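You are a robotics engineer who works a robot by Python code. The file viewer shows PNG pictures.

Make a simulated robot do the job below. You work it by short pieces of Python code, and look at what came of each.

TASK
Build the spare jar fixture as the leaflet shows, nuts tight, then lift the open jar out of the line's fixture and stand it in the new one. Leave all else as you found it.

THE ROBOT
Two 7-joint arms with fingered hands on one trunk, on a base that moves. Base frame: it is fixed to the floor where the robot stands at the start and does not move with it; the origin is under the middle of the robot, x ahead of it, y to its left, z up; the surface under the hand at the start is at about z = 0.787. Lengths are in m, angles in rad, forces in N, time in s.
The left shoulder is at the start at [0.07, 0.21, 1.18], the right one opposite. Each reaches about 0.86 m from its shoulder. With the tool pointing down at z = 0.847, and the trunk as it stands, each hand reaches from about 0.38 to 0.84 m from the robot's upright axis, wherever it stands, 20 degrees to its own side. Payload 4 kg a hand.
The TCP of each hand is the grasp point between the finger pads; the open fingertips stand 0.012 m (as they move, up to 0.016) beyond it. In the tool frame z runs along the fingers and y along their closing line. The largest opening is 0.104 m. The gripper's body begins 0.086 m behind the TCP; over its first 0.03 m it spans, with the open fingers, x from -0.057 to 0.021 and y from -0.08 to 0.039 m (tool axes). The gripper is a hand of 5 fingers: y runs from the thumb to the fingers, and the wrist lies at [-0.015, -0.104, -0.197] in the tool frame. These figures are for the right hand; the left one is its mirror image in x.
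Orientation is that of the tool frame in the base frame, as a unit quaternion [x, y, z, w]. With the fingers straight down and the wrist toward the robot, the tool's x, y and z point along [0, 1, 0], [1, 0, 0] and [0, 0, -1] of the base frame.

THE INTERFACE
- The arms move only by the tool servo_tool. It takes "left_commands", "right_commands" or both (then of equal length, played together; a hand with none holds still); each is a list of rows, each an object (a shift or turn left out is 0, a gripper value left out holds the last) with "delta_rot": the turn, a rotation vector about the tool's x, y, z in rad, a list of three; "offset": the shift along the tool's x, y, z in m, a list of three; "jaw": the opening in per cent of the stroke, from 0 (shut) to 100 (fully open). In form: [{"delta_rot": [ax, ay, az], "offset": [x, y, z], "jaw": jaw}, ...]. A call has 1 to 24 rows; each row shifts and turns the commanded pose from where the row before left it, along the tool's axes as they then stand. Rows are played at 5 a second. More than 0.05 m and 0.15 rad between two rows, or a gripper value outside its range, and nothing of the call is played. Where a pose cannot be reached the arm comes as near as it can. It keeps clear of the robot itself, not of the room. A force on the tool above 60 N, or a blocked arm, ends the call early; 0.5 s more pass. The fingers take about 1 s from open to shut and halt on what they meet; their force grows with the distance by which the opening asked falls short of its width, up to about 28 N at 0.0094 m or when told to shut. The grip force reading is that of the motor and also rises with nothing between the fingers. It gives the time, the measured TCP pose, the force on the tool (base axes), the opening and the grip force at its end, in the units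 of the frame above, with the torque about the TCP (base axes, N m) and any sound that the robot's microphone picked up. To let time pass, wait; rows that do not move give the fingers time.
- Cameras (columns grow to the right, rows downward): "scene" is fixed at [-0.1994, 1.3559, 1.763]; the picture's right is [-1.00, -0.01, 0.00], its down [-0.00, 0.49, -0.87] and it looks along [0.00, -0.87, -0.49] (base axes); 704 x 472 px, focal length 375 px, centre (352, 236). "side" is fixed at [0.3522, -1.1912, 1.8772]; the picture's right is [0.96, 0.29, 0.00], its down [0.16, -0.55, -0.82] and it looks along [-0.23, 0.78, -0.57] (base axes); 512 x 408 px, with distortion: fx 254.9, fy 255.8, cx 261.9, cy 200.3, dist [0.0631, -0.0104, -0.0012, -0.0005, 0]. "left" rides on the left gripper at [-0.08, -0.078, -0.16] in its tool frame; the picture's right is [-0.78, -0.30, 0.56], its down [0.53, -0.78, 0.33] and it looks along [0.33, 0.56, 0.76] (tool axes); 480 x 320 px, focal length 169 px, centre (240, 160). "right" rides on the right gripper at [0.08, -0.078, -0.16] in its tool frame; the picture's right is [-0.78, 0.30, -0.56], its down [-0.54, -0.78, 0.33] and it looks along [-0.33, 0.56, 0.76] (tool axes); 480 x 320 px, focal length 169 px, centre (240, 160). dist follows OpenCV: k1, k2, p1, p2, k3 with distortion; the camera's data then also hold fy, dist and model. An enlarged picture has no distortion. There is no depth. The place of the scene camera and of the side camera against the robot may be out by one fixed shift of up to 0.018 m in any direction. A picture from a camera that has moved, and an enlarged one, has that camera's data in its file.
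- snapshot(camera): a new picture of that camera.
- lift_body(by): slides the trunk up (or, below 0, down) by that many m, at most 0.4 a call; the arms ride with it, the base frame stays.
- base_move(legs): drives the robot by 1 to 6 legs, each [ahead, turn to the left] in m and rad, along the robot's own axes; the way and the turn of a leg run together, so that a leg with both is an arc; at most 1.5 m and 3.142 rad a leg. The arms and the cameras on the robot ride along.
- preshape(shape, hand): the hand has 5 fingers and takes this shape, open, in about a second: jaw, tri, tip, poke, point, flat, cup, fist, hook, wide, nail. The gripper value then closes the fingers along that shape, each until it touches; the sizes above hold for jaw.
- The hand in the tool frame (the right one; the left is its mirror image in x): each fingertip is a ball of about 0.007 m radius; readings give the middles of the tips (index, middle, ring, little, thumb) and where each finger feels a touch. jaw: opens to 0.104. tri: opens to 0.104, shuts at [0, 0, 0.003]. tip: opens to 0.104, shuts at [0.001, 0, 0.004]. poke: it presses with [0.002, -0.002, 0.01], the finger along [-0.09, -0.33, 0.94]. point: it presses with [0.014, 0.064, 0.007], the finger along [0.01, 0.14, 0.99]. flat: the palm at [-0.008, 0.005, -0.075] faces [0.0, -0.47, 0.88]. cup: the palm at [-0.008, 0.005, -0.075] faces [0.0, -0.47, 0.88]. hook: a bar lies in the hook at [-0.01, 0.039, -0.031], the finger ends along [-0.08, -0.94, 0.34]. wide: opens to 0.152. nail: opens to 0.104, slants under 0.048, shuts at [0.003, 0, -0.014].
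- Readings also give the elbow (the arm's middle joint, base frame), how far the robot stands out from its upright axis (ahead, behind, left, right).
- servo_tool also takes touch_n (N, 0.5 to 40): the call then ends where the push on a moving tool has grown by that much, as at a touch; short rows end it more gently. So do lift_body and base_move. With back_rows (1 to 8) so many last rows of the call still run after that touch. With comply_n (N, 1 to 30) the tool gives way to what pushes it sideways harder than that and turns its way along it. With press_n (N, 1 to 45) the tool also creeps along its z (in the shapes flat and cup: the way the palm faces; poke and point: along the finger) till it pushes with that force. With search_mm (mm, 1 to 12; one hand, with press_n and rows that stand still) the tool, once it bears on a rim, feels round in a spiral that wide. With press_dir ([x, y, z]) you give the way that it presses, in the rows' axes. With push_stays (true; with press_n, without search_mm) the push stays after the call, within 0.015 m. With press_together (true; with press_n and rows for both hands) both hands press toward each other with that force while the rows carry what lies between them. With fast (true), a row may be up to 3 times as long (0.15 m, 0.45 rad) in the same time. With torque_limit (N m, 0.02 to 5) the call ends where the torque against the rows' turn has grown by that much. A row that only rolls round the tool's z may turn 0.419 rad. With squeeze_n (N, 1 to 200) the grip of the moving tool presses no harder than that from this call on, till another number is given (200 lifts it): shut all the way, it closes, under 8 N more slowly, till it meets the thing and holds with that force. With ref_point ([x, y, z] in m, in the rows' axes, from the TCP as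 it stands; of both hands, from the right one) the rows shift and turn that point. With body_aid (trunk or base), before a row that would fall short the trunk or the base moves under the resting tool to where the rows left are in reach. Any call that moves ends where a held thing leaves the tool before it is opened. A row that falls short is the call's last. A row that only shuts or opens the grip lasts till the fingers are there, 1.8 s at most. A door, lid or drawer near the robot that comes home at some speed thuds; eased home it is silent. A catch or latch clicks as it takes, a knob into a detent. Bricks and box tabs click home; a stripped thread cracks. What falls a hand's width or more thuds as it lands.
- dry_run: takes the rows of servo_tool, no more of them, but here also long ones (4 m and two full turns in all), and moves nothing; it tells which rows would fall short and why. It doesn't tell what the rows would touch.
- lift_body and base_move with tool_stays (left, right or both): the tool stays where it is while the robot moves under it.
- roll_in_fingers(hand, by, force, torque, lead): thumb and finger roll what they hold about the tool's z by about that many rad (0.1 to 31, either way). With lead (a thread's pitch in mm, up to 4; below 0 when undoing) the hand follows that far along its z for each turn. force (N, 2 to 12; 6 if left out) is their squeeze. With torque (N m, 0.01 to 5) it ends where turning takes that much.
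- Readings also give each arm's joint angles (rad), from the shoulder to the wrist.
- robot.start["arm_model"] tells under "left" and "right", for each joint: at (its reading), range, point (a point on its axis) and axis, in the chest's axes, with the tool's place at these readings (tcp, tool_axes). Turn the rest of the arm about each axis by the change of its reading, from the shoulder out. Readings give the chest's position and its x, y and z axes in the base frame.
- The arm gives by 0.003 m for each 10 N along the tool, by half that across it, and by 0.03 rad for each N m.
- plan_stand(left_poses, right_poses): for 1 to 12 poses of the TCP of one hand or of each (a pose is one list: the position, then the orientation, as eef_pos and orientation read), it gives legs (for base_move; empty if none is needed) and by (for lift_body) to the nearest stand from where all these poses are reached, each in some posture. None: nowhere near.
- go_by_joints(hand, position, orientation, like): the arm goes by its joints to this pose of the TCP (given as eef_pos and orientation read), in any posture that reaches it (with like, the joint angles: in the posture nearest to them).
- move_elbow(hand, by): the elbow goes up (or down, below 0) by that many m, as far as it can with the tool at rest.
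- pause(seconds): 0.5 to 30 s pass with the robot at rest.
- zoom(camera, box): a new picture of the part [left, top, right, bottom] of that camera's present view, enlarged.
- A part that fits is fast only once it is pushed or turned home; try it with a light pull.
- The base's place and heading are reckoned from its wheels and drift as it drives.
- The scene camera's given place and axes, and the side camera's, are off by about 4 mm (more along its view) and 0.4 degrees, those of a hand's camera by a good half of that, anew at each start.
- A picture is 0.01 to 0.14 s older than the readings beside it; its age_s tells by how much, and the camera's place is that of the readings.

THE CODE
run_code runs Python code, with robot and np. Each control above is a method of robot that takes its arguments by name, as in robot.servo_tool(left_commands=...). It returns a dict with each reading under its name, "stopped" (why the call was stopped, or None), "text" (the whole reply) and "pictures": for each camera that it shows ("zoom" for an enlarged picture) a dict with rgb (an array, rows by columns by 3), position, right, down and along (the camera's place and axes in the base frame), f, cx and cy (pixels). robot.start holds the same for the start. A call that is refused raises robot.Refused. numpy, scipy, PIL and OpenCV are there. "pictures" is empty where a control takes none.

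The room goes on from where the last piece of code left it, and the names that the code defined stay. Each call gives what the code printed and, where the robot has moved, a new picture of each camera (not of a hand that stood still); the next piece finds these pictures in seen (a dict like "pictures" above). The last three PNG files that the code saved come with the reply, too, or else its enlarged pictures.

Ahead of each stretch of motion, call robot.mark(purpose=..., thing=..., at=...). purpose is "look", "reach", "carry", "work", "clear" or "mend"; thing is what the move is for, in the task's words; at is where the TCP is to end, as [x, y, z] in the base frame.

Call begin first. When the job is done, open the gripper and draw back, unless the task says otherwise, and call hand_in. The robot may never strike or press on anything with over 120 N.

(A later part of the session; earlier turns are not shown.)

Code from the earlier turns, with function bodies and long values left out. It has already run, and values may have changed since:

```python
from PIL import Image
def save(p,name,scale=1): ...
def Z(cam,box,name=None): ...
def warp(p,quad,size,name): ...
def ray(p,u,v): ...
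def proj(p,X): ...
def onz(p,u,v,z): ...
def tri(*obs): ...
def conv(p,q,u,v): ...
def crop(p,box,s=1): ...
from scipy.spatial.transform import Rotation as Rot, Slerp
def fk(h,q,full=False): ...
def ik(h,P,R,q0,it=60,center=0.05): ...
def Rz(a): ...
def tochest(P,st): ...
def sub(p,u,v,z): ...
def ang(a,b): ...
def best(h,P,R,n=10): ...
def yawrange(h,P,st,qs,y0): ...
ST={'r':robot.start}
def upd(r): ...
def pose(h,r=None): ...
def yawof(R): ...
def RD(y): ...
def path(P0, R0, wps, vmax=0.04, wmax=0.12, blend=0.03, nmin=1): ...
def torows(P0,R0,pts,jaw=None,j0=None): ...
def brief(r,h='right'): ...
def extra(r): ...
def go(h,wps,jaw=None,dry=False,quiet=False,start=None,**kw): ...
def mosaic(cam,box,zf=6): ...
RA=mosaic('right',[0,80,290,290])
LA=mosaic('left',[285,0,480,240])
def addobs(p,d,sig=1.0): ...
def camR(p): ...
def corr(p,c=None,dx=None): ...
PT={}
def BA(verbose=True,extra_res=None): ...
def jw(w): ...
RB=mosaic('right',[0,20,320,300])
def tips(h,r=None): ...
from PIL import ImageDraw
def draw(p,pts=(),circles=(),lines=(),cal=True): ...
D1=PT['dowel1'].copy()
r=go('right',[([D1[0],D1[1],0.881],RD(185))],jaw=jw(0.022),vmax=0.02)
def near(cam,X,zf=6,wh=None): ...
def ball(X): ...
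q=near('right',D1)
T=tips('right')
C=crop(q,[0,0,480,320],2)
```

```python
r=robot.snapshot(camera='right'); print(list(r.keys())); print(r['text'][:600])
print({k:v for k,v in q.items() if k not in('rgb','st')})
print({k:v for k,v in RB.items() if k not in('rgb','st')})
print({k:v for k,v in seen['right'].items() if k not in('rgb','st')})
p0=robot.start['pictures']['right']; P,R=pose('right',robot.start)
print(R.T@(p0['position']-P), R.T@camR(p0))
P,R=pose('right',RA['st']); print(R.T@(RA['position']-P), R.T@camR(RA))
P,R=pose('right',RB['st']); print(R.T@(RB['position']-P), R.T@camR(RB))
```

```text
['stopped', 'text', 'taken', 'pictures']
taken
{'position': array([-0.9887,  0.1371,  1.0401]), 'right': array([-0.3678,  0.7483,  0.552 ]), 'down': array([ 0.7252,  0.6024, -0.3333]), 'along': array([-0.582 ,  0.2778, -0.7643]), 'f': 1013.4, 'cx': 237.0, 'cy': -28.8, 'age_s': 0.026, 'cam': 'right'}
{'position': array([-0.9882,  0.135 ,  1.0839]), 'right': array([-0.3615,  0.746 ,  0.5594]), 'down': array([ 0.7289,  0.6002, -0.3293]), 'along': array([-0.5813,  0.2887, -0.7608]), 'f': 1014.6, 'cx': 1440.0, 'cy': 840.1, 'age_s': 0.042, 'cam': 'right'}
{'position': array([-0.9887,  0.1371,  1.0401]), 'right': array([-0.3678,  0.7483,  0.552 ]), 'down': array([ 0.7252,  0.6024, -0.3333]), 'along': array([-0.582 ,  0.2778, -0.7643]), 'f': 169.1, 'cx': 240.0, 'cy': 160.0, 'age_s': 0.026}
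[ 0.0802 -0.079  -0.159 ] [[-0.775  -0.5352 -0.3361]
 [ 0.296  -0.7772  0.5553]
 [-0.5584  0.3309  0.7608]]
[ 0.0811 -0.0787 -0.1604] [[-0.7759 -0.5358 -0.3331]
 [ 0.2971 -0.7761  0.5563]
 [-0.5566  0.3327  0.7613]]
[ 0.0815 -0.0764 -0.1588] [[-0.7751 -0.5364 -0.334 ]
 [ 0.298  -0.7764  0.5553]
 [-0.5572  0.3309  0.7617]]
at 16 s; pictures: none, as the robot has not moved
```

```python
P,R=pose('right'); print('old',P,R.T@(q['position']-P))
r=upd(robot.pause(seconds=0.5)); brief(r)
p=robot.snapshot(camera='right')['pictures']['right']; P,R=pose('right'); print(p['position'],R.T@(p['position']-P), R.T@camR(p))
p=robot.snapshot(camera='left')['pictures']['left']; P,R=pose('left'); print(P,p['position'],R.T@(p['position']-P), R.T@camR(p))
p0=robot.start['pictures']['left']; P,R=pose('left',robot.start); print(R.T@(p0['position']-P), R.T@camR(p0))
print(r['chest position'],r['right_joint angles'],r['right_fingertips'])
```

```text
old [-1.0734  0.2087  0.8807] [ 0.08   -0.0782 -0.1587]
t=16.8 right P=[-1.0733  0.2088  0.8809] yaw=185.27 tilt=0.36 F=[0.0, 0.5, 0.1] M=[0.02, 0.0, -0.04] w=0.0225 g=0.1 stop=None
[-0.9886  0.1371  1.0402] [ 0.0801 -0.0782 -0.1586] [[-0.7756 -0.5352 -0.3345]
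 [ 0.296  -0.7766  0.5561]
 [-0.5574  0.3322  0.7609]]
[-1.0696 -0.1663  1.1306] [-0.9956 -0.0819  1.2925] [-0.0812 -0.0775 -0.1619] [[-0.776   0.5351  0.3337]
 [-0.2963 -0.7765  0.5562]
 [ 0.5567  0.3327  0.7612]]
[-0.0801 -0.0779 -0.1608] [[-0.7762  0.5335  0.3361]
 [-0.2959 -0.7789  0.553 ]
 [ 0.5568  0.3298  0.7624]]
[-0.6295, 0.0785, 1.1823] [1.11, 0.909, -1.475, 2.335, -2.594, 1.44, -1.735] [[-0.0006, 0.0179, 0.0045], [-0.009, -0.0033, -0.0472], [-0.0256, -0.0075, -0.0548], [-0.037, -0.0074, -0.062], [-0.0003, -0.019, 0.0027]]
at 17 s; pictures: scene, side
```

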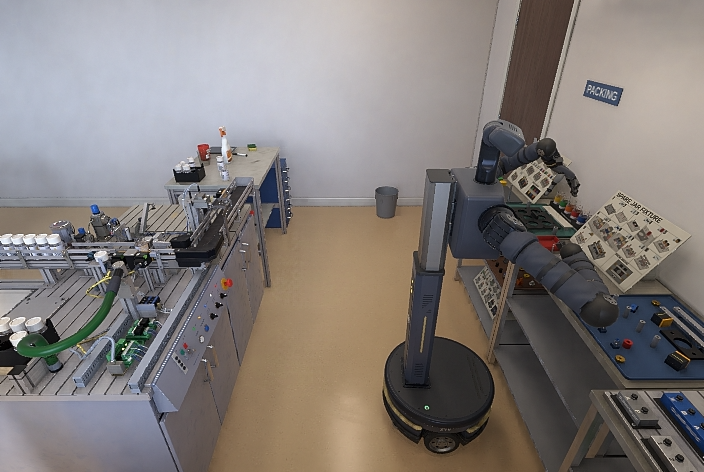

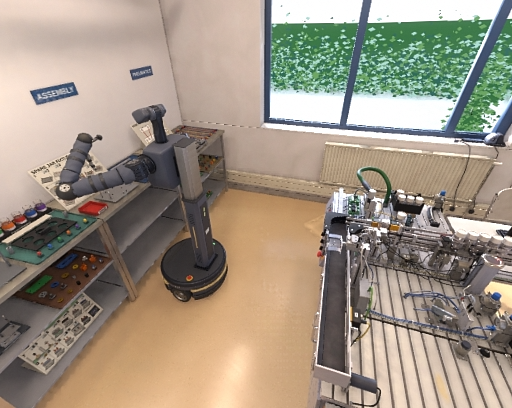

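```python
CMD={'right':(np.array([-1.0734,0.209,0.8808]),Rot.from_rotvec(np.radians([-0.24,-0.09,0.24])).as_matrix()@RD(185)),'left':pose('left')}
LOG=[]
def sync(h,pred=None,k=0.35):
    P,R=pose(h)
    if pred is None: CMD[h]=(P,R); return
    e=P-pred[0]; w=Rot.from_matrix(R@pred[1].T).as_rotvec()
    if np.linalg.norm(e)>0.004 or np.linalg.norm(w)>0.03: k=1.0
    CMD[h]=(pred[0]+k*e,Rot.from_rotvec(k*w).as_matrix()@pred[1])
def extra(r):
    return [l for l in r['text'].split('\n') if not any(l.startswith(k+':') for k in robot.start.keys()) and 'joints allow' not in l]
def go(h,wps,jaw=None,dry=False,quiet=False,tail=0,k=0.35,**kw):
    pk={kk:kw.pop(kk) for kk in('vmax','wmax','blend','nmin') if kk in kw}
    P0,R0=CMD[h]
    pts=path(P0,R0,wps,**pk); pts+= [pts[-1]]*tail; rows=torows(P0,R0,pts,jaw)
    if dry:
        while len(pts)>24: pts=pts[-1::-2][::-1]
        rows=torows(P0,R0,pts)
        r=robot.dry_run(**{h+'_commands':rows}); print(len(rows),r['text'][:700]); return r
    for i in range(0,len(rows),24):
        r=upd(robot.servo_tool(**{h+'_commands':rows[i:i+24]},**kw))
        if r['stopped']: break
    P,R=pose(h)
    if r['stopped'] or any(x in kw for x in('press_n','comply_n')): sync(h)
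    else: sync(h,pts[-1],k)
    if not quiet:
        brief(r,h); print('   err mm',np.round((P-pts[-1][0])*1000,1),'rot',np.round(np.degrees(Rot.from_matrix(R@pts[-1][1].T).as_rotvec()),2),extra(r))
    return r
def grip(h,jaw,n=1,**kw):
    r=upd(robot.servo_tool(**{h+'_commands':[{'jaw':float(jaw)}]*n},**kw)); brief(r,h); print('   ',r[h+'_fingertips'][0],r[h+'_fingertips'][4],extra(r)); return r
robot.mark(purpose='reach',thing='first dowel',at=[D1[0],D1[1],0.881])
go('right',[([D1[0]-0.0002,D1[1],0.881],RD(185))])
grip('right',0,squeeze_n=15)
q1=near('right',D1); 
robot.mark(purpose='carry',thing='first dowel',at=[D1[0],D1[1],0.92])
r=go('right',[([D1[0]-0.0002,D1[1],0.92],None)],vmax=0.012)
q2=near('right',D1+[0,0,0.039])
def side(ims,name='a.png'):
    ims=[Image.fromarray(i['rgb']) if isinstance(i,dict) else i for i in ims]
    o=Image.new('RGB',(sum(i.width for i in ims),max(i.height for i in ims))); x=0
    for i in ims: o.paste(i,(x,0)); x+=i.width
    o.save(name)
side([q1,q2])
```

```text
t=17.5 right P=[-1.0727  0.2106  0.8818] yaw=184.94 tilt=0.00 F=[-0.3, -0.3, 0.3] M=[-0.01, -0.02, -0.01] w=0.0225 g=0.1 stop=None
   err mm [0.1 0.1 0.8] rot [-0.    0.   -0.06] []
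t=19.0 right P=[-1.073   0.2106  0.8816] yaw=184.94 tilt=0.00 F=[-0.7, 0.6, 0.3] M=[-0.02, 0.02, 0.01] w=0.0072 g=15.3 stop=None
    [0.0002, 0.0091, 0.0034] [0.0, -0.0093, 0.0019] ['left_mean force: [0.01, 0.09, 0.1]', 'right_mean force: [-0.38, -0.12, 0.24]', 'right_touch: [[0.0002, 0.0046, 0.004], -, -, -, [-0.001, -0.0052, 0.0023]]']
t=20.3 right P=[-1.0714  0.2098  0.9209] yaw=184.94 tilt=0.11 F=[-0.3, 1.1, -0.7] M=[-0.01, 0.0, 0.0] w=0.0067 g=15.1 stop=None
   err mm [ 1.4 -0.7  0.9] rot [ 0.08 -0.08 -0.04] ['right_touch: [[0.0003, 0.0058, 0.0039], -, -, -, [-0.0009, -0.0047, 0.0016]]']
at 20 s; pictures: scene, right, side, a.png
```

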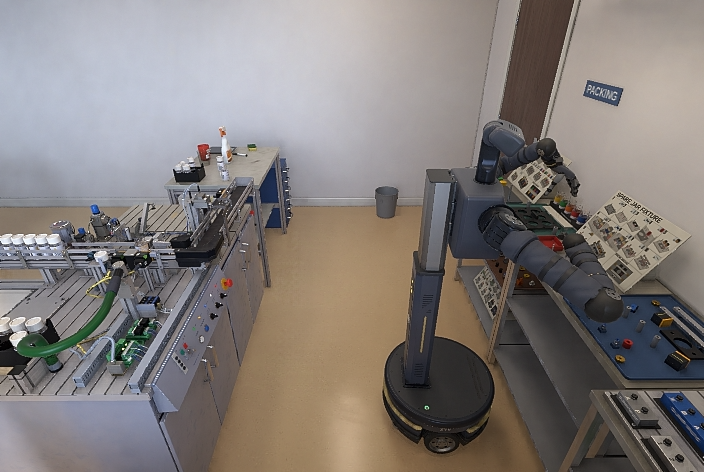

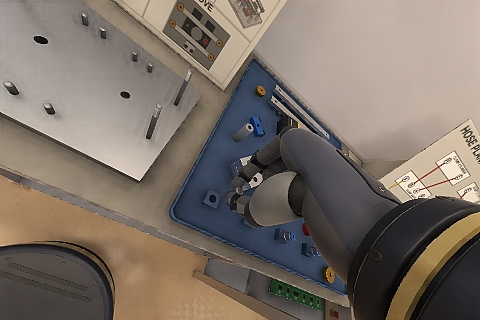

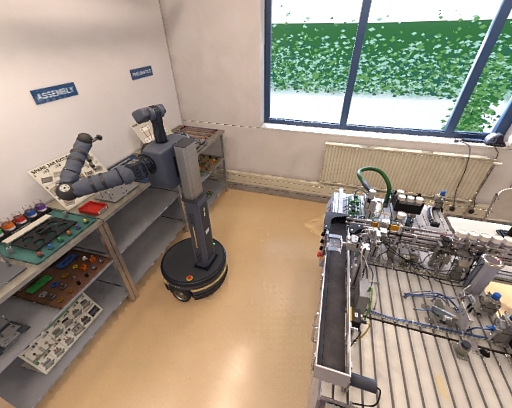

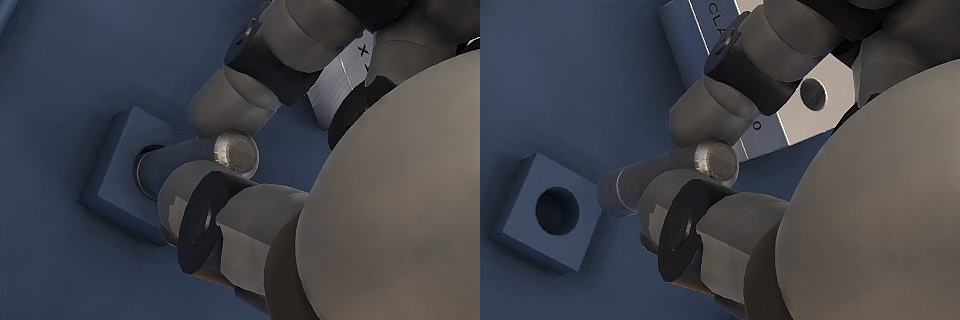

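```python
HL=PT['holeL'].copy(); HR=PT['holeR'].copy()
robot.mark(purpose='carry',thing='first dowel',at=[HL[0],HL[1],0.897])
r=go('right',[([-1.075,0.19,0.98],None),([HL[0]+0.004,HL[1]+0.03,0.98],None),([HL[0],HL[1],0.94],None),([HL[0],HL[1],0.897],None)],blend=0.025)
q1=near('right',HL+[0,0,0.015]); q2=near('left',HL+[0,0,0.015])
def cyl(X,r,h,col=(0,255,0)): return [(np.array(X),r,col),(np.array(X)+[0,0,h],r,col)]
P=CMD['right'][0]
ci=[(HL,0.0055,(255,0,0))]+cyl(P+[0,0,0.003],0.005,-0.034)
side([draw(crop(q1,[0,0,480,320],1.6),[],ci),draw(crop(q2,[120,40,360,280],2.2),[],ci)])
LC=mosaic('left',[270,0,480,230],4); save(LC,'b.png')
```

```text
t=23.0 right P=[-1.1119 -0.0537  0.897 ] yaw=184.94 tilt=0.11 F=[0.4, -0.5, 0.1] M=[0.0, -0.01, 0.02] w=0.0067 g=15.1 stop=None
   err mm [ 0.3 -1.   0. ] rot [ 0.05 -0.05 -0.02] ['right_touch: [[-0.0005, 0.0057, 0.0046], -, -, -, [-0.0013, -0.0053, 0.0021]]']
at 23 s; pictures: scene, right, side, a.png, b.png
```

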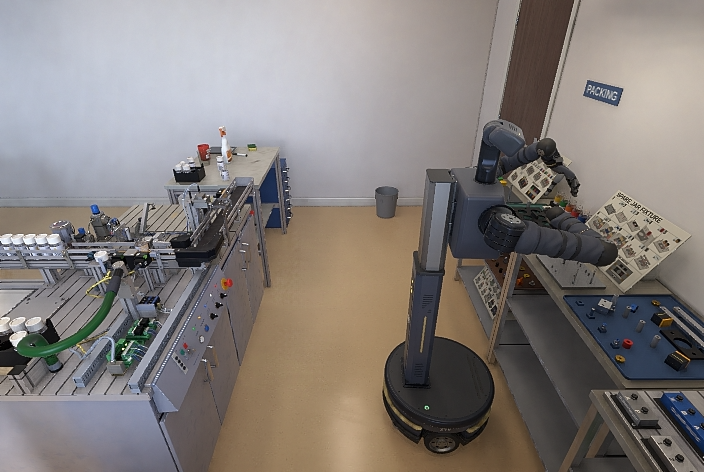

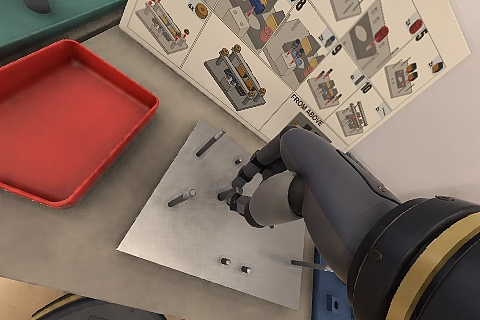

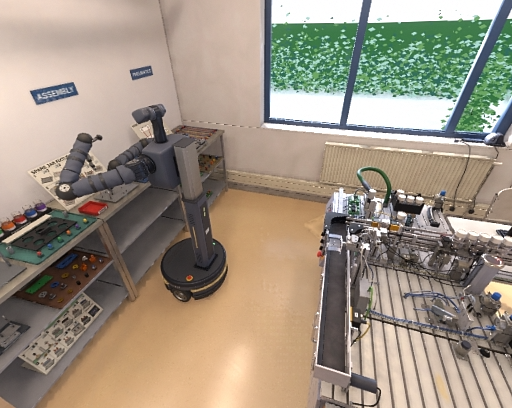

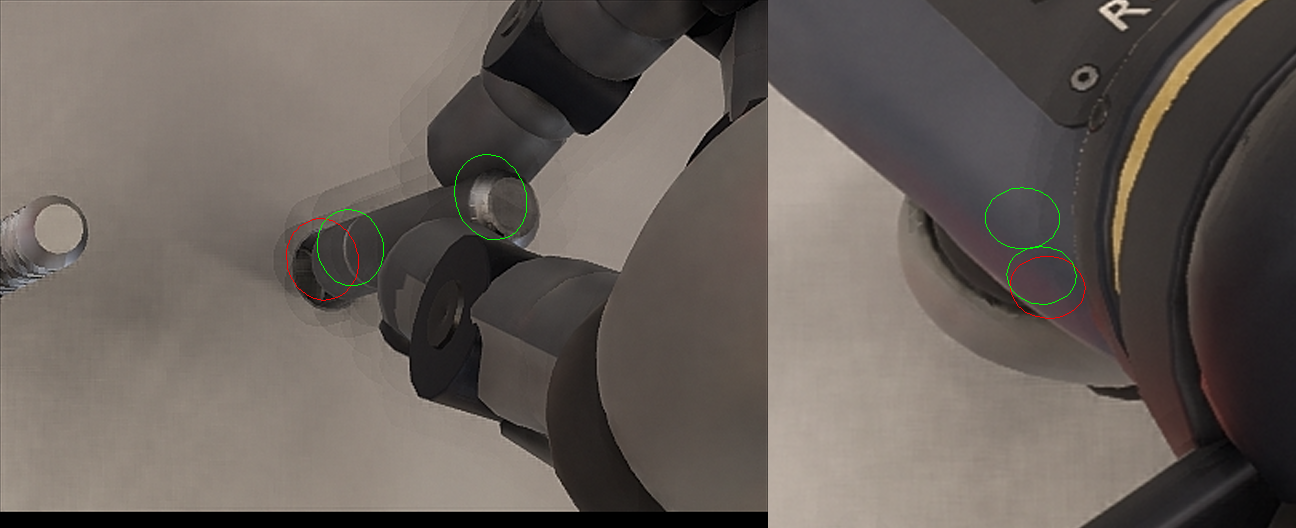

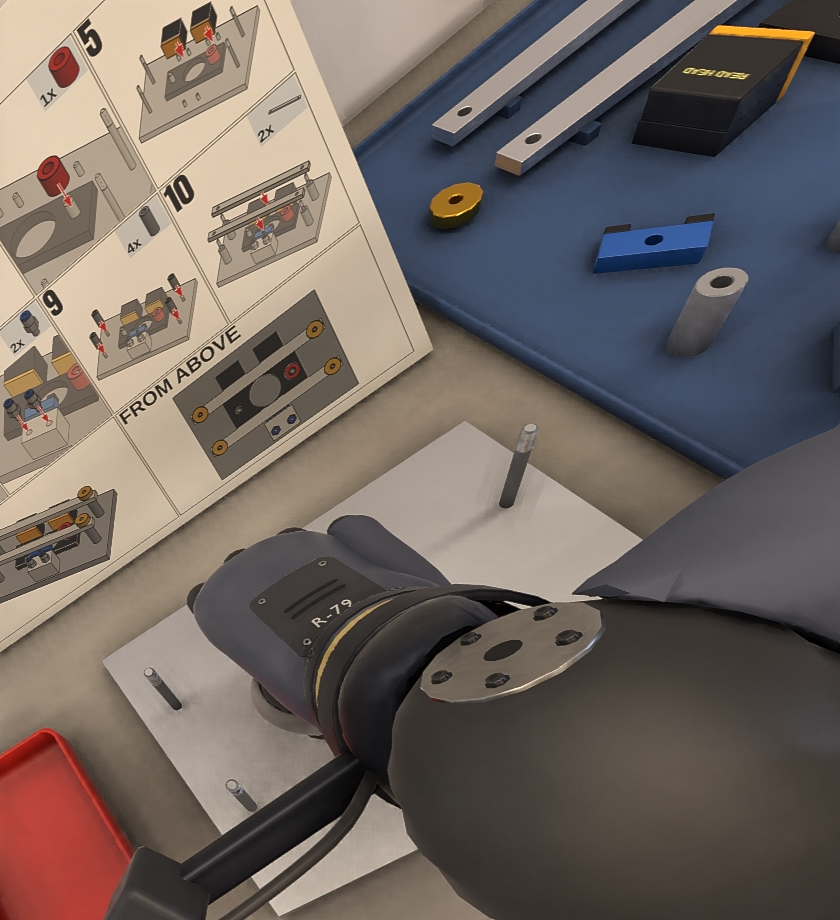

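```python
robot.mark(purpose='work',thing='first dowel',at=[HL[0],HL[1],0.882])
P=CMD['right'][0]
r=go('right',[([P[0],P[1],0.879],None)],vmax=0.003,touch_n=5)
q1=near('right',HL+[0,0,0.015]); q2=near('scene',HL+[0,0,0.015])
side([crop(q1,[80,40,400,280],1.6),crop(q2,[252,156,452,316],2.4)])
```

```text
t=24.8 right P=[-1.1126 -0.0541  0.8884] yaw=184.94 tilt=0.00 F=[-0.6, 0.5, -1.3] M=[0.05, 0.0, -0.01] w=0.0067 g=15.3 stop=stopped in row 7 (right hand): the force on the tool changed by as much as was asked; the commanded pose now lies on the row's line, as far along as the tool got
   err mm [-0.5 -1.   9.4] rot [-0.05  0.04 -0.02] ['right_touch: [[0.0002, 0.0051, 0.0039], -, -, -, [-0.0008, -0.0055, 0.0018]]', "stopped in row 7 (right hand): the force on the tool changed by as much as was asked; the commanded pose now lies on the row's line, as far along as the tool got"]
at 25 s; pictures: scene, right, side, a.png
```

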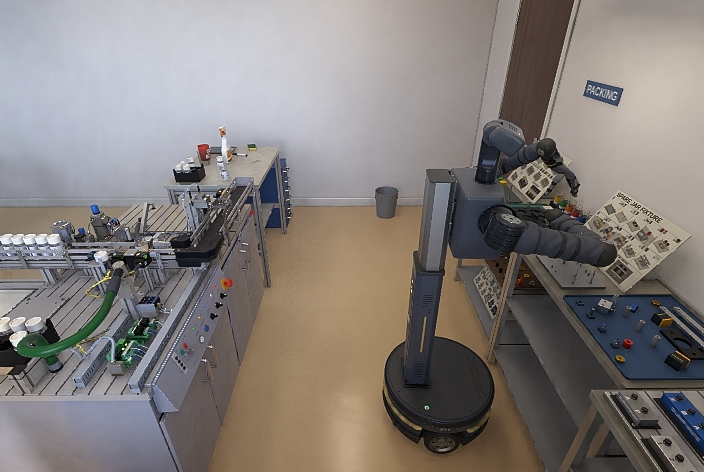

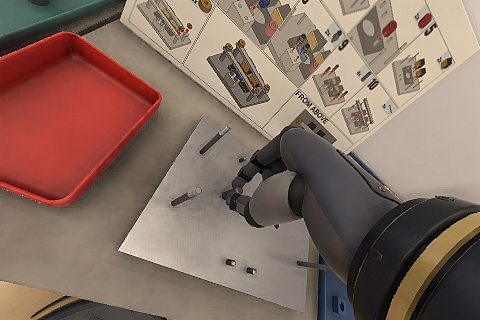

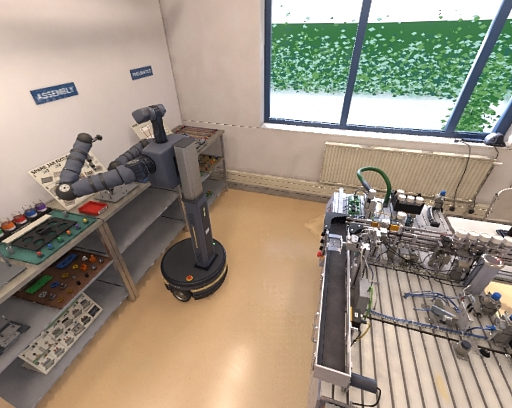

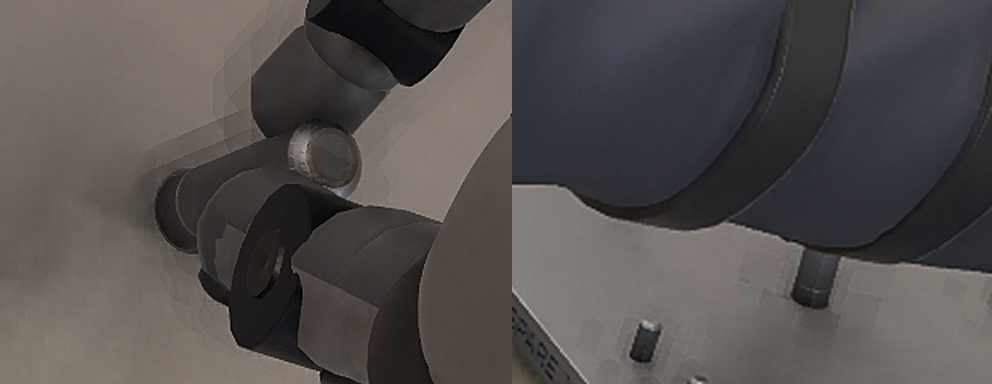

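```python
def press(h,n,rows=6,**kw):
    r=upd(robot.servo_tool(**{h+'_commands':[{}]*rows},press_n=n,**kw)); sync(h); brief(r,h); print('   ',extra(r)); return r
r=press('right',12,6)
q1=near('right',HL+[0,0,0.015]); q2=near('scene',HL+[0,0,0.015])
side([crop(q1,[80,40,400,280],1.6),crop(q2,[252,156,452,316],2.4)])
```

```text
t=26.4 right P=[-1.1097 -0.0538  0.8853] yaw=184.94 tilt=0.34 F=[-0.8, 0.2, 10.7] M=[0.01, 0.04, 0.0] w=0.0071 g=14.8 stop=None
    ['left_mean force: [0.17, 0.21, -0.08]', 'right_mean force: [-0.53, -0.12, 8.77]', 'right_touch: [[0.0006, 0.0047, 0.0036], -, -, -, [0.0004, -0.0047, 0.0014]]']
at 26 s; pictures: scene, side, a.png
```

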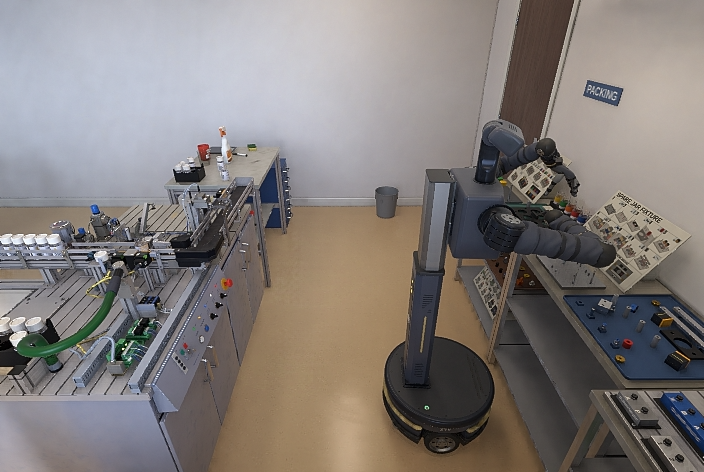

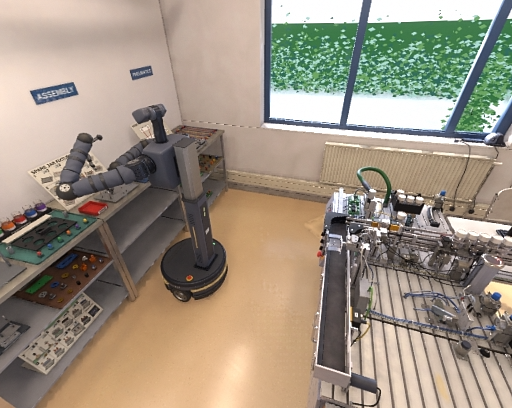

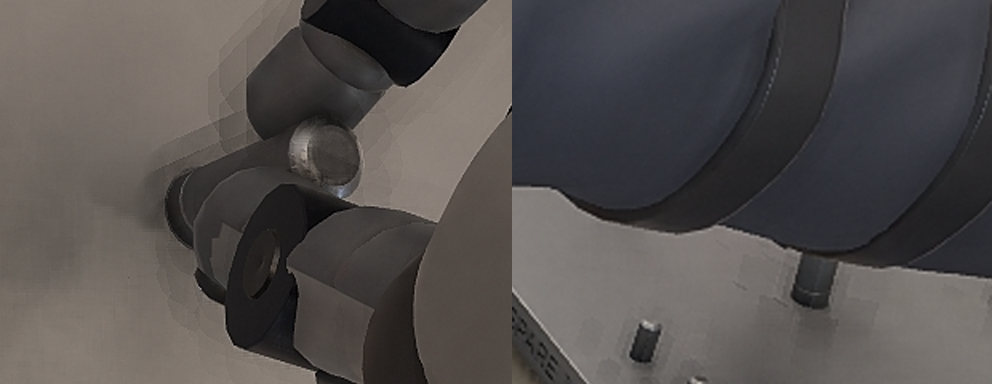

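```python
r=upd(robot.servo_tool(right_commands=[{'jaw':0}]*8,press_n=22,squeeze_n=28)); sync('right'); brief(r); print(extra(r))
q1=near('right',HL+[0,0,0.015]); q2=near('scene',HL+[0,0,0.015])
side([crop(q1,[80,40,400,280],1.6),crop(q2,[252,156,452,316],2.4)])
```

```text
t=28.4 right P=[-1.1069 -0.0594  0.8662] yaw=185.19 tilt=0.83 F=[4.3, -4.8, 19.3] M=[-0.09, -0.15, -0.06] w=0.0002 g=27.6 stop=None
['left_mean force: [0.01, -0.25, 0.0]', 'right_mean force: [1.58, -4.65, 11.79]']
at 28 s; pictures: scene, right, side, a.png
```

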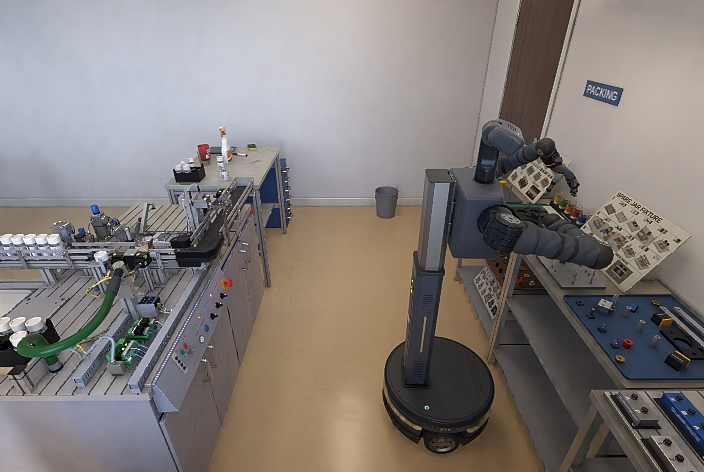

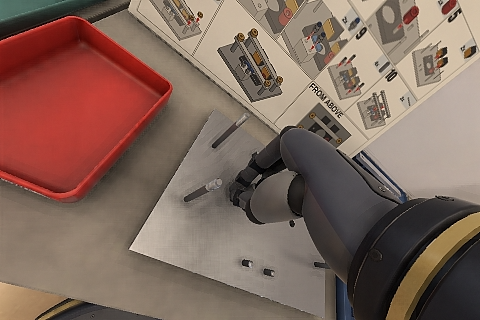

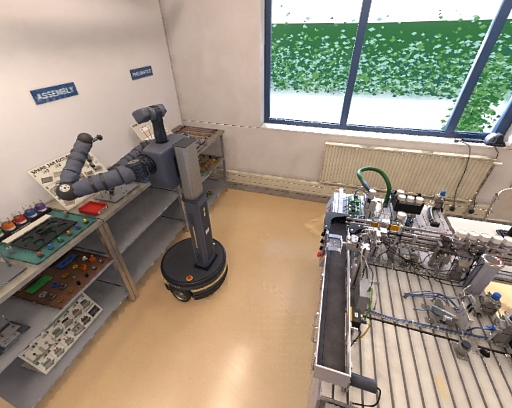

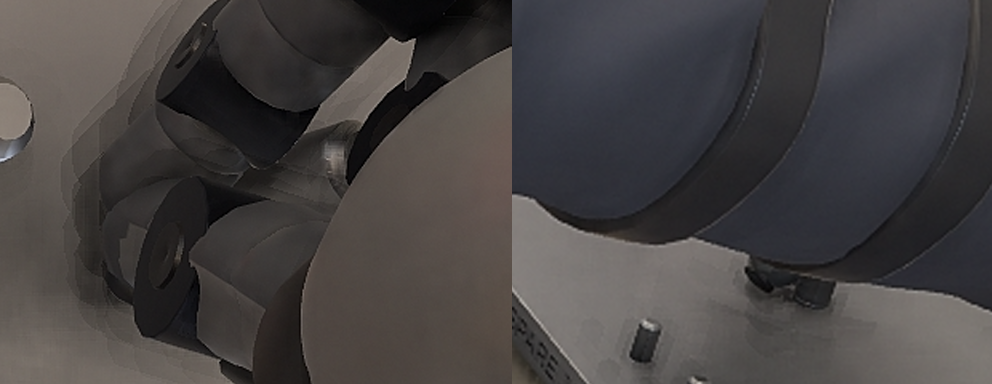

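```python
robot.mark(purpose='mend',thing='first dowel',at=[HL[0],HL[1],0.91])
P,R=pose('right'); CMD['right']=(P-np.array([4.3*0.00015,-4.8*0.00015,19.3*0.0003]),RD(185))
r=go('right',[([P[0]-0.001,P[1],0.872],None)],jaw=jw(0.024),tail=2,squeeze_n=15)
r=go('right',[([HL[0],HL[1]-0.003,0.895],None),([HL[0],HL[1],0.915],RD(185))],vmax=0.015,k=0.7)
q1=near('right',HL+[0,0,0.015]); q2=near('scene',HL+[0,0,0.015])
ci=[(HL,0.0055,(255,0,0)),(HL+[0,0,0.028],0.005)]
side([draw(crop(q1,[80,40,400,280],2),[],ci),crop(q2,[252,156,452,316],3)])
```

```text
t=29.6 right P=[-1.1109 -0.0549  0.8673] yaw=184.94 tilt=0.16 F=[0.6, 0.9, 2.6] M=[0.02, 0.02, 0.01] w=0.0267 g=1.5 stop=None
   err mm [-3.   4.5 -4.7] rot [-0.16 -0.01 -0.06] ['left_mean force: [-0.14, 0.28, -0.1]', 'right_mean force: [2.28, -2.38, 1.88]', 'right_touch: [[0.0029, 0.0235, 0.0121], -, -, -, [0.0037, -0.0254, 0.0119]]']
t=30.9 right P=[-1.1129 -0.0523  0.916 ] yaw=184.94 tilt=0.11 F=[-0.3, -0.3, -1.1] M=[-0.01, 0.02, 0.0] w=0.0232 g=0.1 stop=None
   err mm [-0.7  0.4  1. ] rot [-0.08 -0.08 -0.06] []
at 31 s; pictures: scene, right, side, a.png
```

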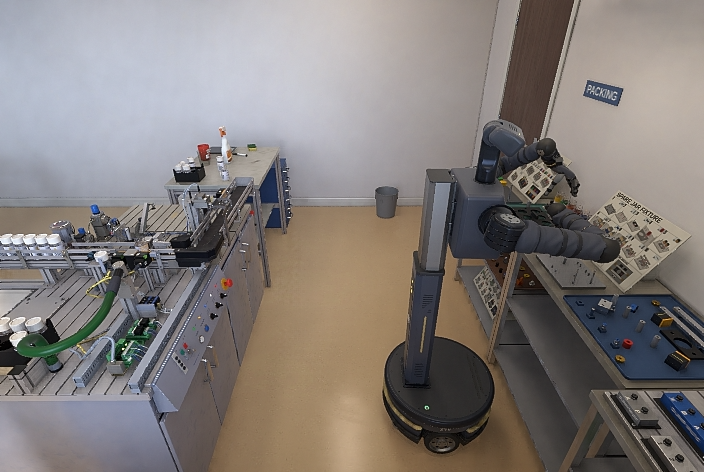

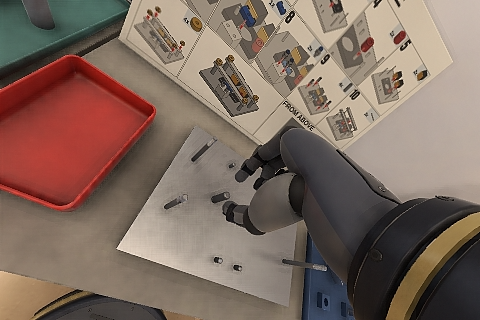

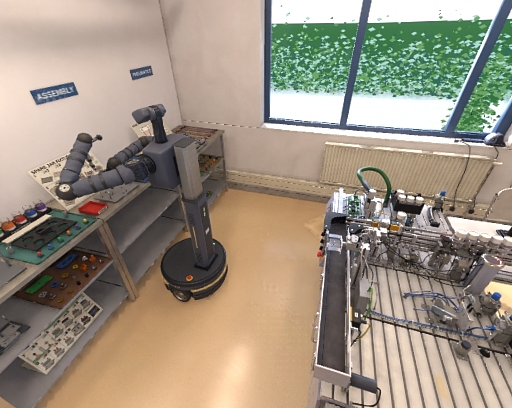

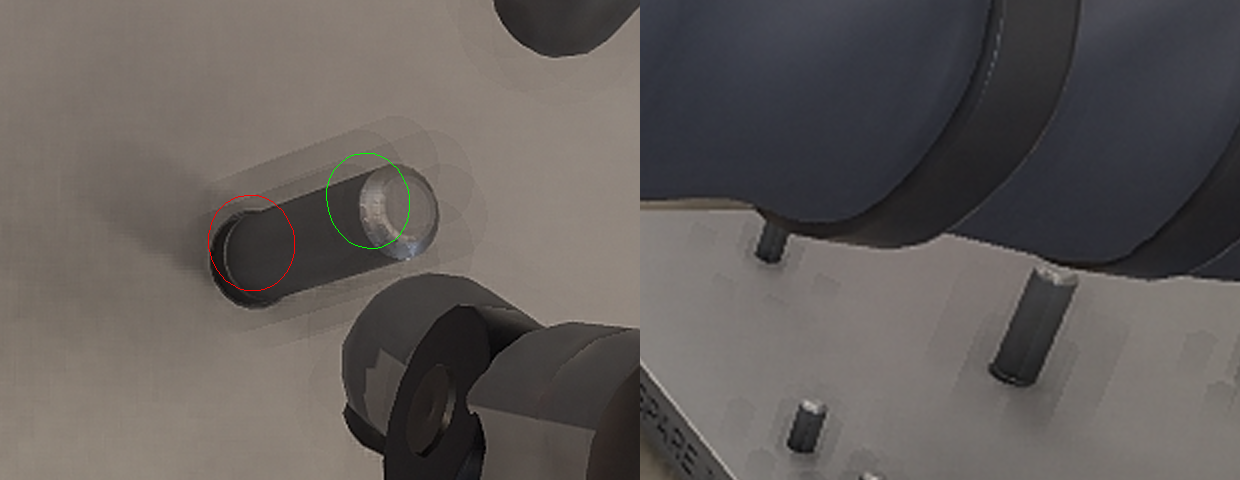

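```python
print('rh1 bottom',tri((corr(LA),861.5,213.5),(corr(RA),1289.5,523.5)))
print('jaw bottom',tri((corr(LA),801.5,408.5),(corr(RA),1146,487.5)))
def height_on_axis(p,base_uv,top_uv,X):
    q=corr(p); off=np.array(base_uv)+.5-proj(q,X); hs=np.linspace(-0.02,0.09,1101)
    uv=proj(q,X+np.outer(hs,[0,0,1]))+off; d=np.linalg.norm(uv-(np.array(top_uv)+.5),axis=1); i=d.argmin(); return round(hs[i],4),round(d[i],1)
C=crop(q1,[80,40,400,280],2)
print('dowel top',height_on_axis(C,(254,258),(409,208),HL))
print('hole depth',height_on_axis(RB,(748.5,441),(742,473),HR))
C2=crop(q1,[160,100,320,220],6); save(C2,'a.png')
```

```text
rh1 bottom (array([-1.3169,  0.28  ,  0.8288]), [0.017864870140354535, 0.017864870140354573])
jaw bottom (array([-1.2638,  0.2062,  0.8408]), [0.0024682864805150627, 0.0024682864805148615])
dowel top (np.float64(0.0357), np.float64(5.8))
hole depth (np.float64(-0.012), np.float64(4.4))
at 31 s; pictures: a.png
```

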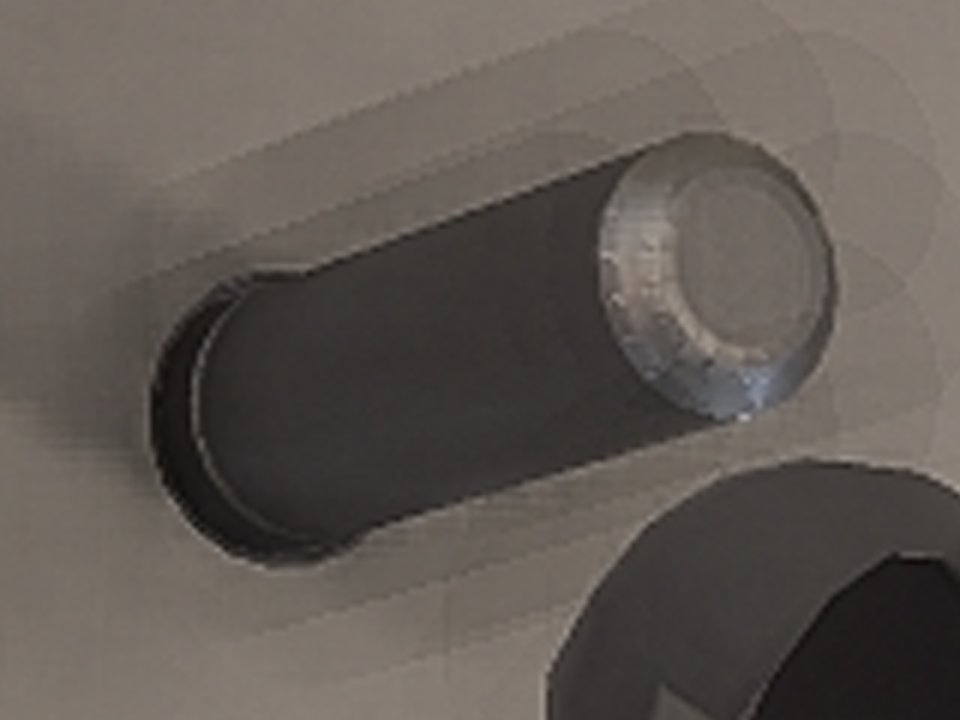

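```python
C2=crop(q2,[252,156,452,316],3)
print('scene top',height_on_axis(C2,(373,376),(415,275),HL))
robot.mark(purpose='work',thing='first dowel',at=[HL[0],HL[1],0.897])
r=upd(robot.preshape(shape='poke',hand='right')); print(r['right_fingertips'])
Rw=RD(185); off=Rw@np.array([0.002,-0.001,0])
r=go('right',[([HL[0]-off[0],HL[1]-off[1]+0.0005,0.908],Rw)])
q1=near('right',HL+[0,0,0.02]); T=tips('right')
draw(crop(q1,[80,40,400,280],2),[],[(HL,0.0055,(255,0,0)),(HL+[0,0,0.0345],0.003),ball(T[0])]).save('a.png')
```

```text
scene top (np.float64(0.0298), np.float64(8.0))
[[0.0017, 0.003, 0.0036], [-0.0088, -0.0024, -0.0418], [-0.0253, -0.0071, -0.0523], [-0.0395, -0.0088, -0.0556], [0.0114, 0.0004, -0.039]]
t=33.1 right P=[-1.1138 -0.0492  0.9069] yaw=185.03 tilt=0.11 F=[-0.1, 0.4, -0.5] M=[0.03, -0.03, 0.03] w=0.0 g=0.1 stop=None
   err mm [-0.4  1.1 -1.1] rot [-0.08 -0.08  0.03] []
at 33 s; pictures: scene, right, side, a.png
```

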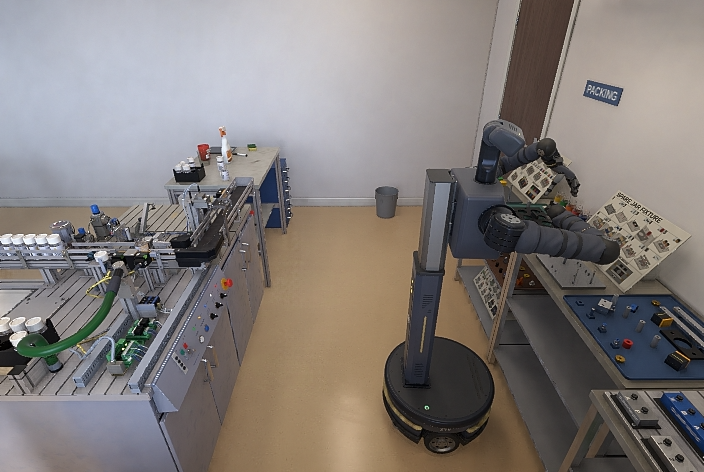

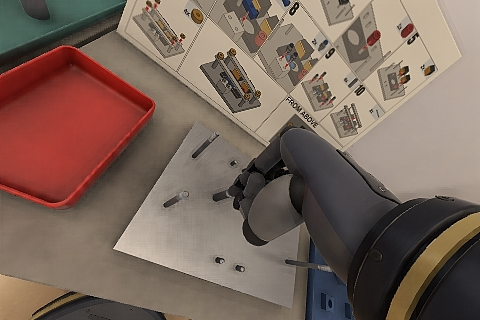

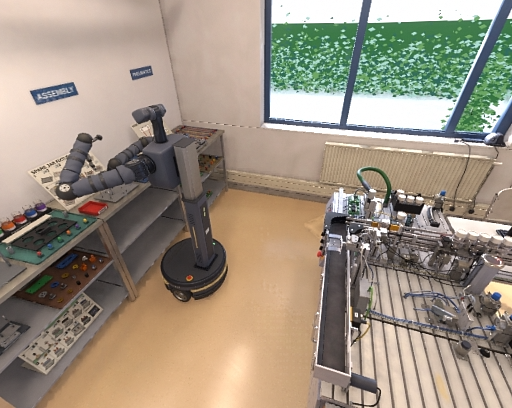

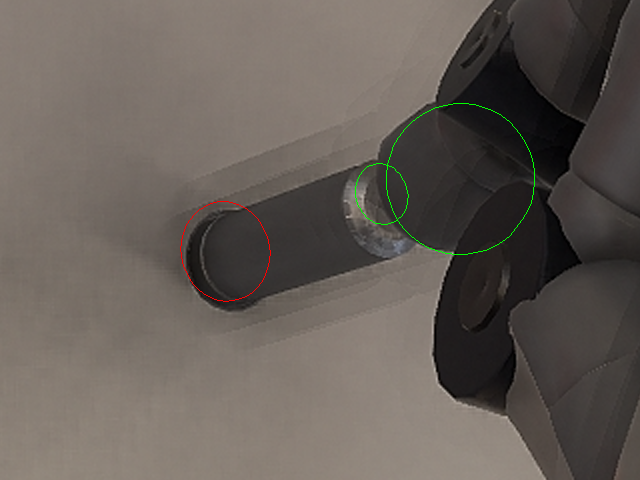

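```python
def shifted(p,X,uv):
    q=corr(p); d=np.array(uv)+.5-proj(q,X); q['cx']+=d[0]; q['cy']+=d[1]; return q
X,e=tri((shifted(C,HL,(254,258)),409.5,208.5),(shifted(C2,HL,(373,376)),415.5,275.5)); print(X-HL,e)
q2=near('scene',HL+[0,0,0.015]); C2=crop(q2,[322,206,382,266],10)
draw(C2,[],[(HL,0.0055,(255,0,0)),(HL+[0,0,0.03],0.005)]).save('a.png')
```

```text
[-0.0013  0.0022  0.0308] [0.0005528521078254751, 0.0005528521078256481]
at 33 s; pictures: a.png
```

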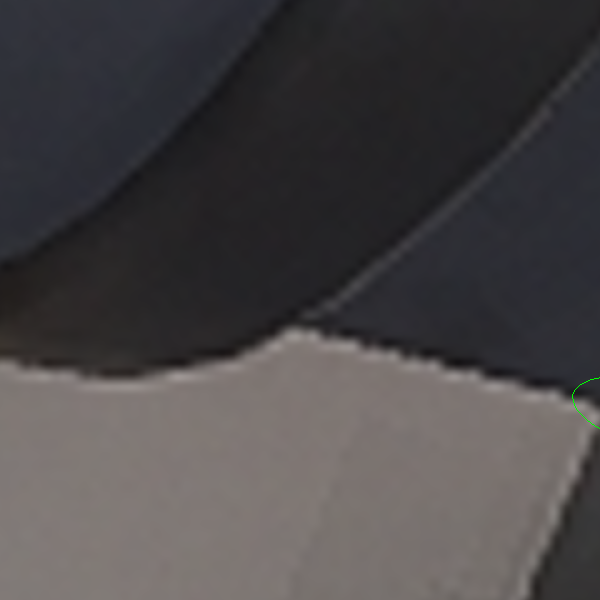

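```python
def near(cam,X,zf=6,wh=None):
    p=robot.snapshot(camera=cam)['pictures'][cam]; p['cam']=cam; u,v=proj(corr(p),X)
    W,H={'scene':(704,472),'side':(512,408)}.get(cam,(480,320)); w,h=wh or (W/zf,H/zf)
    return mosaic(cam,[max(0,u-w/2),max(0,v-h/2),min(W,u+w/2),min(H,v+h/2)],zf)
def at(p,X,w,h,s):
    u,v=proj(corr(p),X); return crop(p,[u-w/2,v-h/2,u+w/2,v+h/2],s)
r=go('right',[([-1.1105,-0.0503,0.9025],None),([-1.1105,-0.0503,0.894],None)],vmax=0.004,touch_n=3,blend=0.002)
xy=CMD['right'][0].copy()
r=press('right',20,7,press_dir=[0,0,1])
q1=near('right',HL+[0,0,0.015]); q2=near('scene',HL+[0,0,0.015])
side([at(q1,HL+[0,0,0.015],240,200,2),at(q2,HL+[0,0,0.015],100,80,5)])
```

```text
t=34.8 right P=[-1.1111 -0.0495  0.8976] yaw=184.94 tilt=0.16 F=[-1.6, 0.5, -0.3] M=[0.03, -0.01, 0.01] w=0.0 g=0.1 stop=stopped in row 6 (right hand): the force on the tool changed by as much as was asked; the commanded pose now lies on the row's line, as far along as the tool got
   err mm [-0.6  0.8  3.6] rot [ 0.02  0.19 -0.07] ["stopped in row 6 (right hand): the force on the tool changed by as much as was asked; the commanded pose now lies on the row's line, as far along as the tool got"]
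t=36.5 right P=[-1.1103 -0.0526  0.894 ] yaw=185.03 tilt=0.81 F=[1.2, -1.5, 19.7] M=[-0.08, 0.0, 0.03] w=0.0 g=0.0 stop=None
    ['left_mean force: [0.03, 0.06, -0.09]', 'right_mean force: [-0.02, -1.14, 14.54]', 'right_touch: [[0.003, -0.0007, 0.008], -, -, -, -]', 'heard: snap']
at 37 s; pictures: scene, right, side, a.png
```

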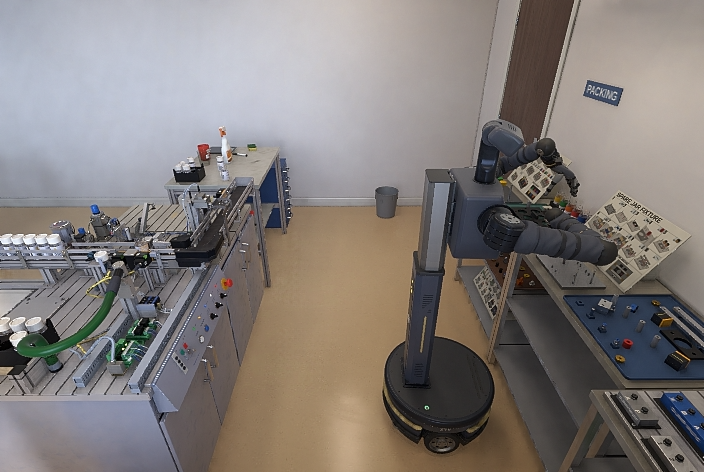

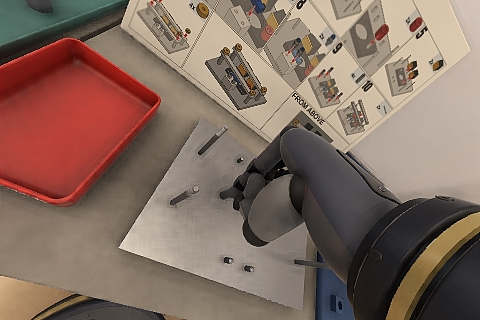

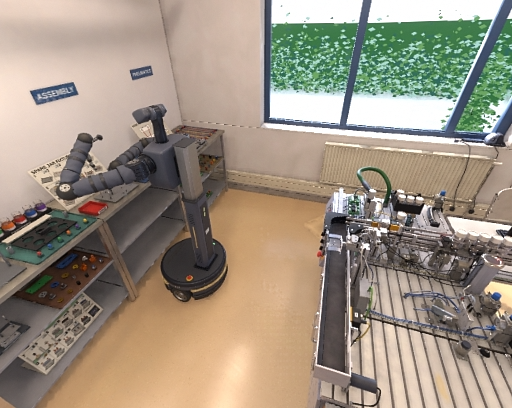

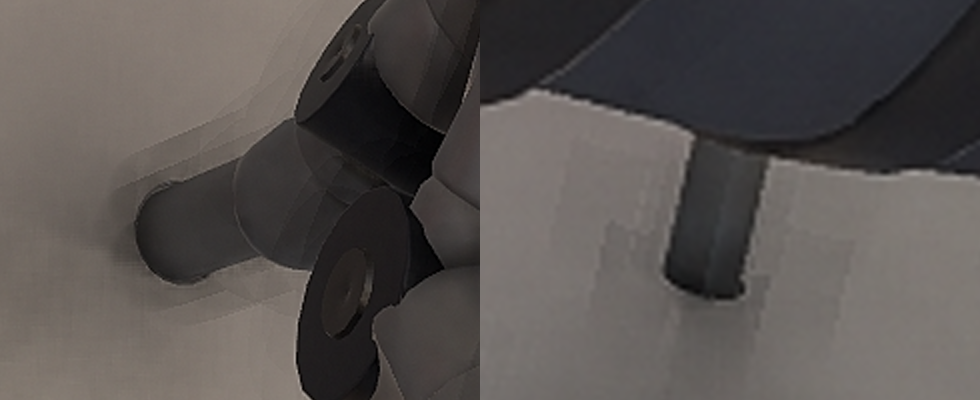

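```python
def stand():
    r=ST['r']; A=np.array(r['chest axes']); return (r['chest position'][0],r['chest position'][1],np.arctan2(A[0,1],A[0,0]),r['chest position'][2])
def tool2chest(P,R):
    st=stand(); return tochest(P,st),Rz(-st[2])@R
def fromchest(X):
    st=stand(); return (Rz(st[2])@np.asarray(X).T).T+[st[0],st[1],st[3]]
CL_R=np.array([[-0.776,0.5351,0.3337],[-0.2963,-0.7765,0.5562],[0.5567,0.3327,0.7612]]); CL_t=np.array([-0.08,-0.078,-0.16])
def leftpose(C,tgt,uv,roll):
    d=np.array(tgt)-C; d/=np.linalg.norm(d)
    dt=CL_R@np.array([(uv[0]-240)/169,(uv[1]-160)/169,1]); dt/=np.linalg.norm(dt)
    R=Rot.align_vectors([d,[0,0,1]],[dt,[0,1,0]],weights=[1e4,1])[0].as_matrix()
    R=Rot.from_rotvec(d*np.radians(roll)).as_matrix()@R
    return np.array(C)-R@CL_t,R
tg=[-1.115,-0.005,0.885]
for C_ in [(-0.92,-0.34,1.02),(-1.0,-0.38,1.03)]:
  for roll in (-60,-30,0,30):
    P,R=leftpose(np.array(C_),tg,(345,140),roll)
    q,e,mg=ik('left',*tool2chest(P,R),ST['r']['left_joint angles'])
    pts=fromchest(fk('left',q,True)[2])
    T=P+np.array(ST['r']['left_fingertips'])@R.T
    print(C_,roll,'e%.3f mg%.2f'%(e,mg),'tcp',P.round(3),'idx',T[0].round(3),'lit',T[3].round(3),'thumb',T[4].round(3),'wrist',pts[5].round(3),'elb',pts[3].round(3),'rot',round(Rot.from_matrix(R.T@CMD['left'][1]).magnitude(),2))
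```

```text
(-0.92, -0.34, 1.02) -60 e0.000 mg0.68 tcp [-1.042 -0.268  0.885] idx [-1.095 -0.259  0.906] lit [-1.104 -0.308  0.884] thumb [-0.985 -0.27   0.866] wrist [-0.914 -0.432  0.968] elb [-0.69  -0.479  1.179] rot 0.91
(-0.92, -0.34, 1.02) -30 e0.000 mg0.72 tcp [-1.079 -0.272  0.929] idx [-1.117 -0.248  0.965] lit [-1.139 -0.297  0.963] thumb [-1.036 -0.29   0.891] wrist [-0.947 -0.439  0.997] elb [-0.689 -0.479  1.167] rot 0.99
(-0.92, -0.34, 1.02) 0 e0.000 mg0.69 tcp [-1.094 -0.259  0.983] idx [-1.11  -0.221  1.023] lit [-1.136 -0.263  1.043] thumb [-1.074 -0.293  0.937] wrist [-0.965 -0.434  1.037] elb [-0.693 -0.479  1.181] rot 1.29
(-0.92, -0.34, 1.02) 30 e0.000 mg0.59 tcp [-1.083 -0.233  1.032] idx [-1.075 -0.184  1.063] lit [-1.095 -0.215  1.103] thumb [-1.088 -0.278  0.994] wrist [-0.963 -0.416  1.078] elb [-0.691 -0.477  1.215] rot 1.68
(-1.0, -0.38, 1.03) -60 e0.000 mg0.72 tcp [-1.101 -0.285  0.893] idx [-1.151 -0.264  0.913] lit [-1.171 -0.31   0.892] thumb [-1.046 -0.3    0.875] wrist [-1.014 -0.472  0.98 ] elb [-0.709 -0.419  0.995] rot 0.97
(-1.0, -0.38, 1.03) -30 e0.000 mg0.74 tcp [-1.139 -0.28   0.936] idx [-1.171 -0.247  0.972] lit [-1.203 -0.29   0.97 ] thumb [-1.101 -0.307  0.899] wrist [-1.049 -0.471  1.009] elb [-0.748 -0.4    0.977] rot 1.13
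(-1.0, -0.38, 1.03) 0 e0.000 mg0.67 tcp [-1.151 -0.263  0.99 ] idx [-1.158 -0.221  1.029] lit [-1.193 -0.256  1.05 ] thumb [-1.139 -0.301  0.945] wrist [-1.065 -0.461  1.049] elb [-0.77  -0.394  0.978] rot 1.45
(-1.0, -0.38, 1.03) 30 e0.000 mg0.56 tcp [-1.134 -0.239  1.039] idx [-1.116 -0.192  1.069] lit [-1.143 -0.217  1.109] thumb [-1.15  -0.282  1.001] wrist [-1.06  -0.443  1.089] elb [-0.767 -0.407  0.993] rot 1.86
at 37 s; pictures: none, as the robot has not moved
```

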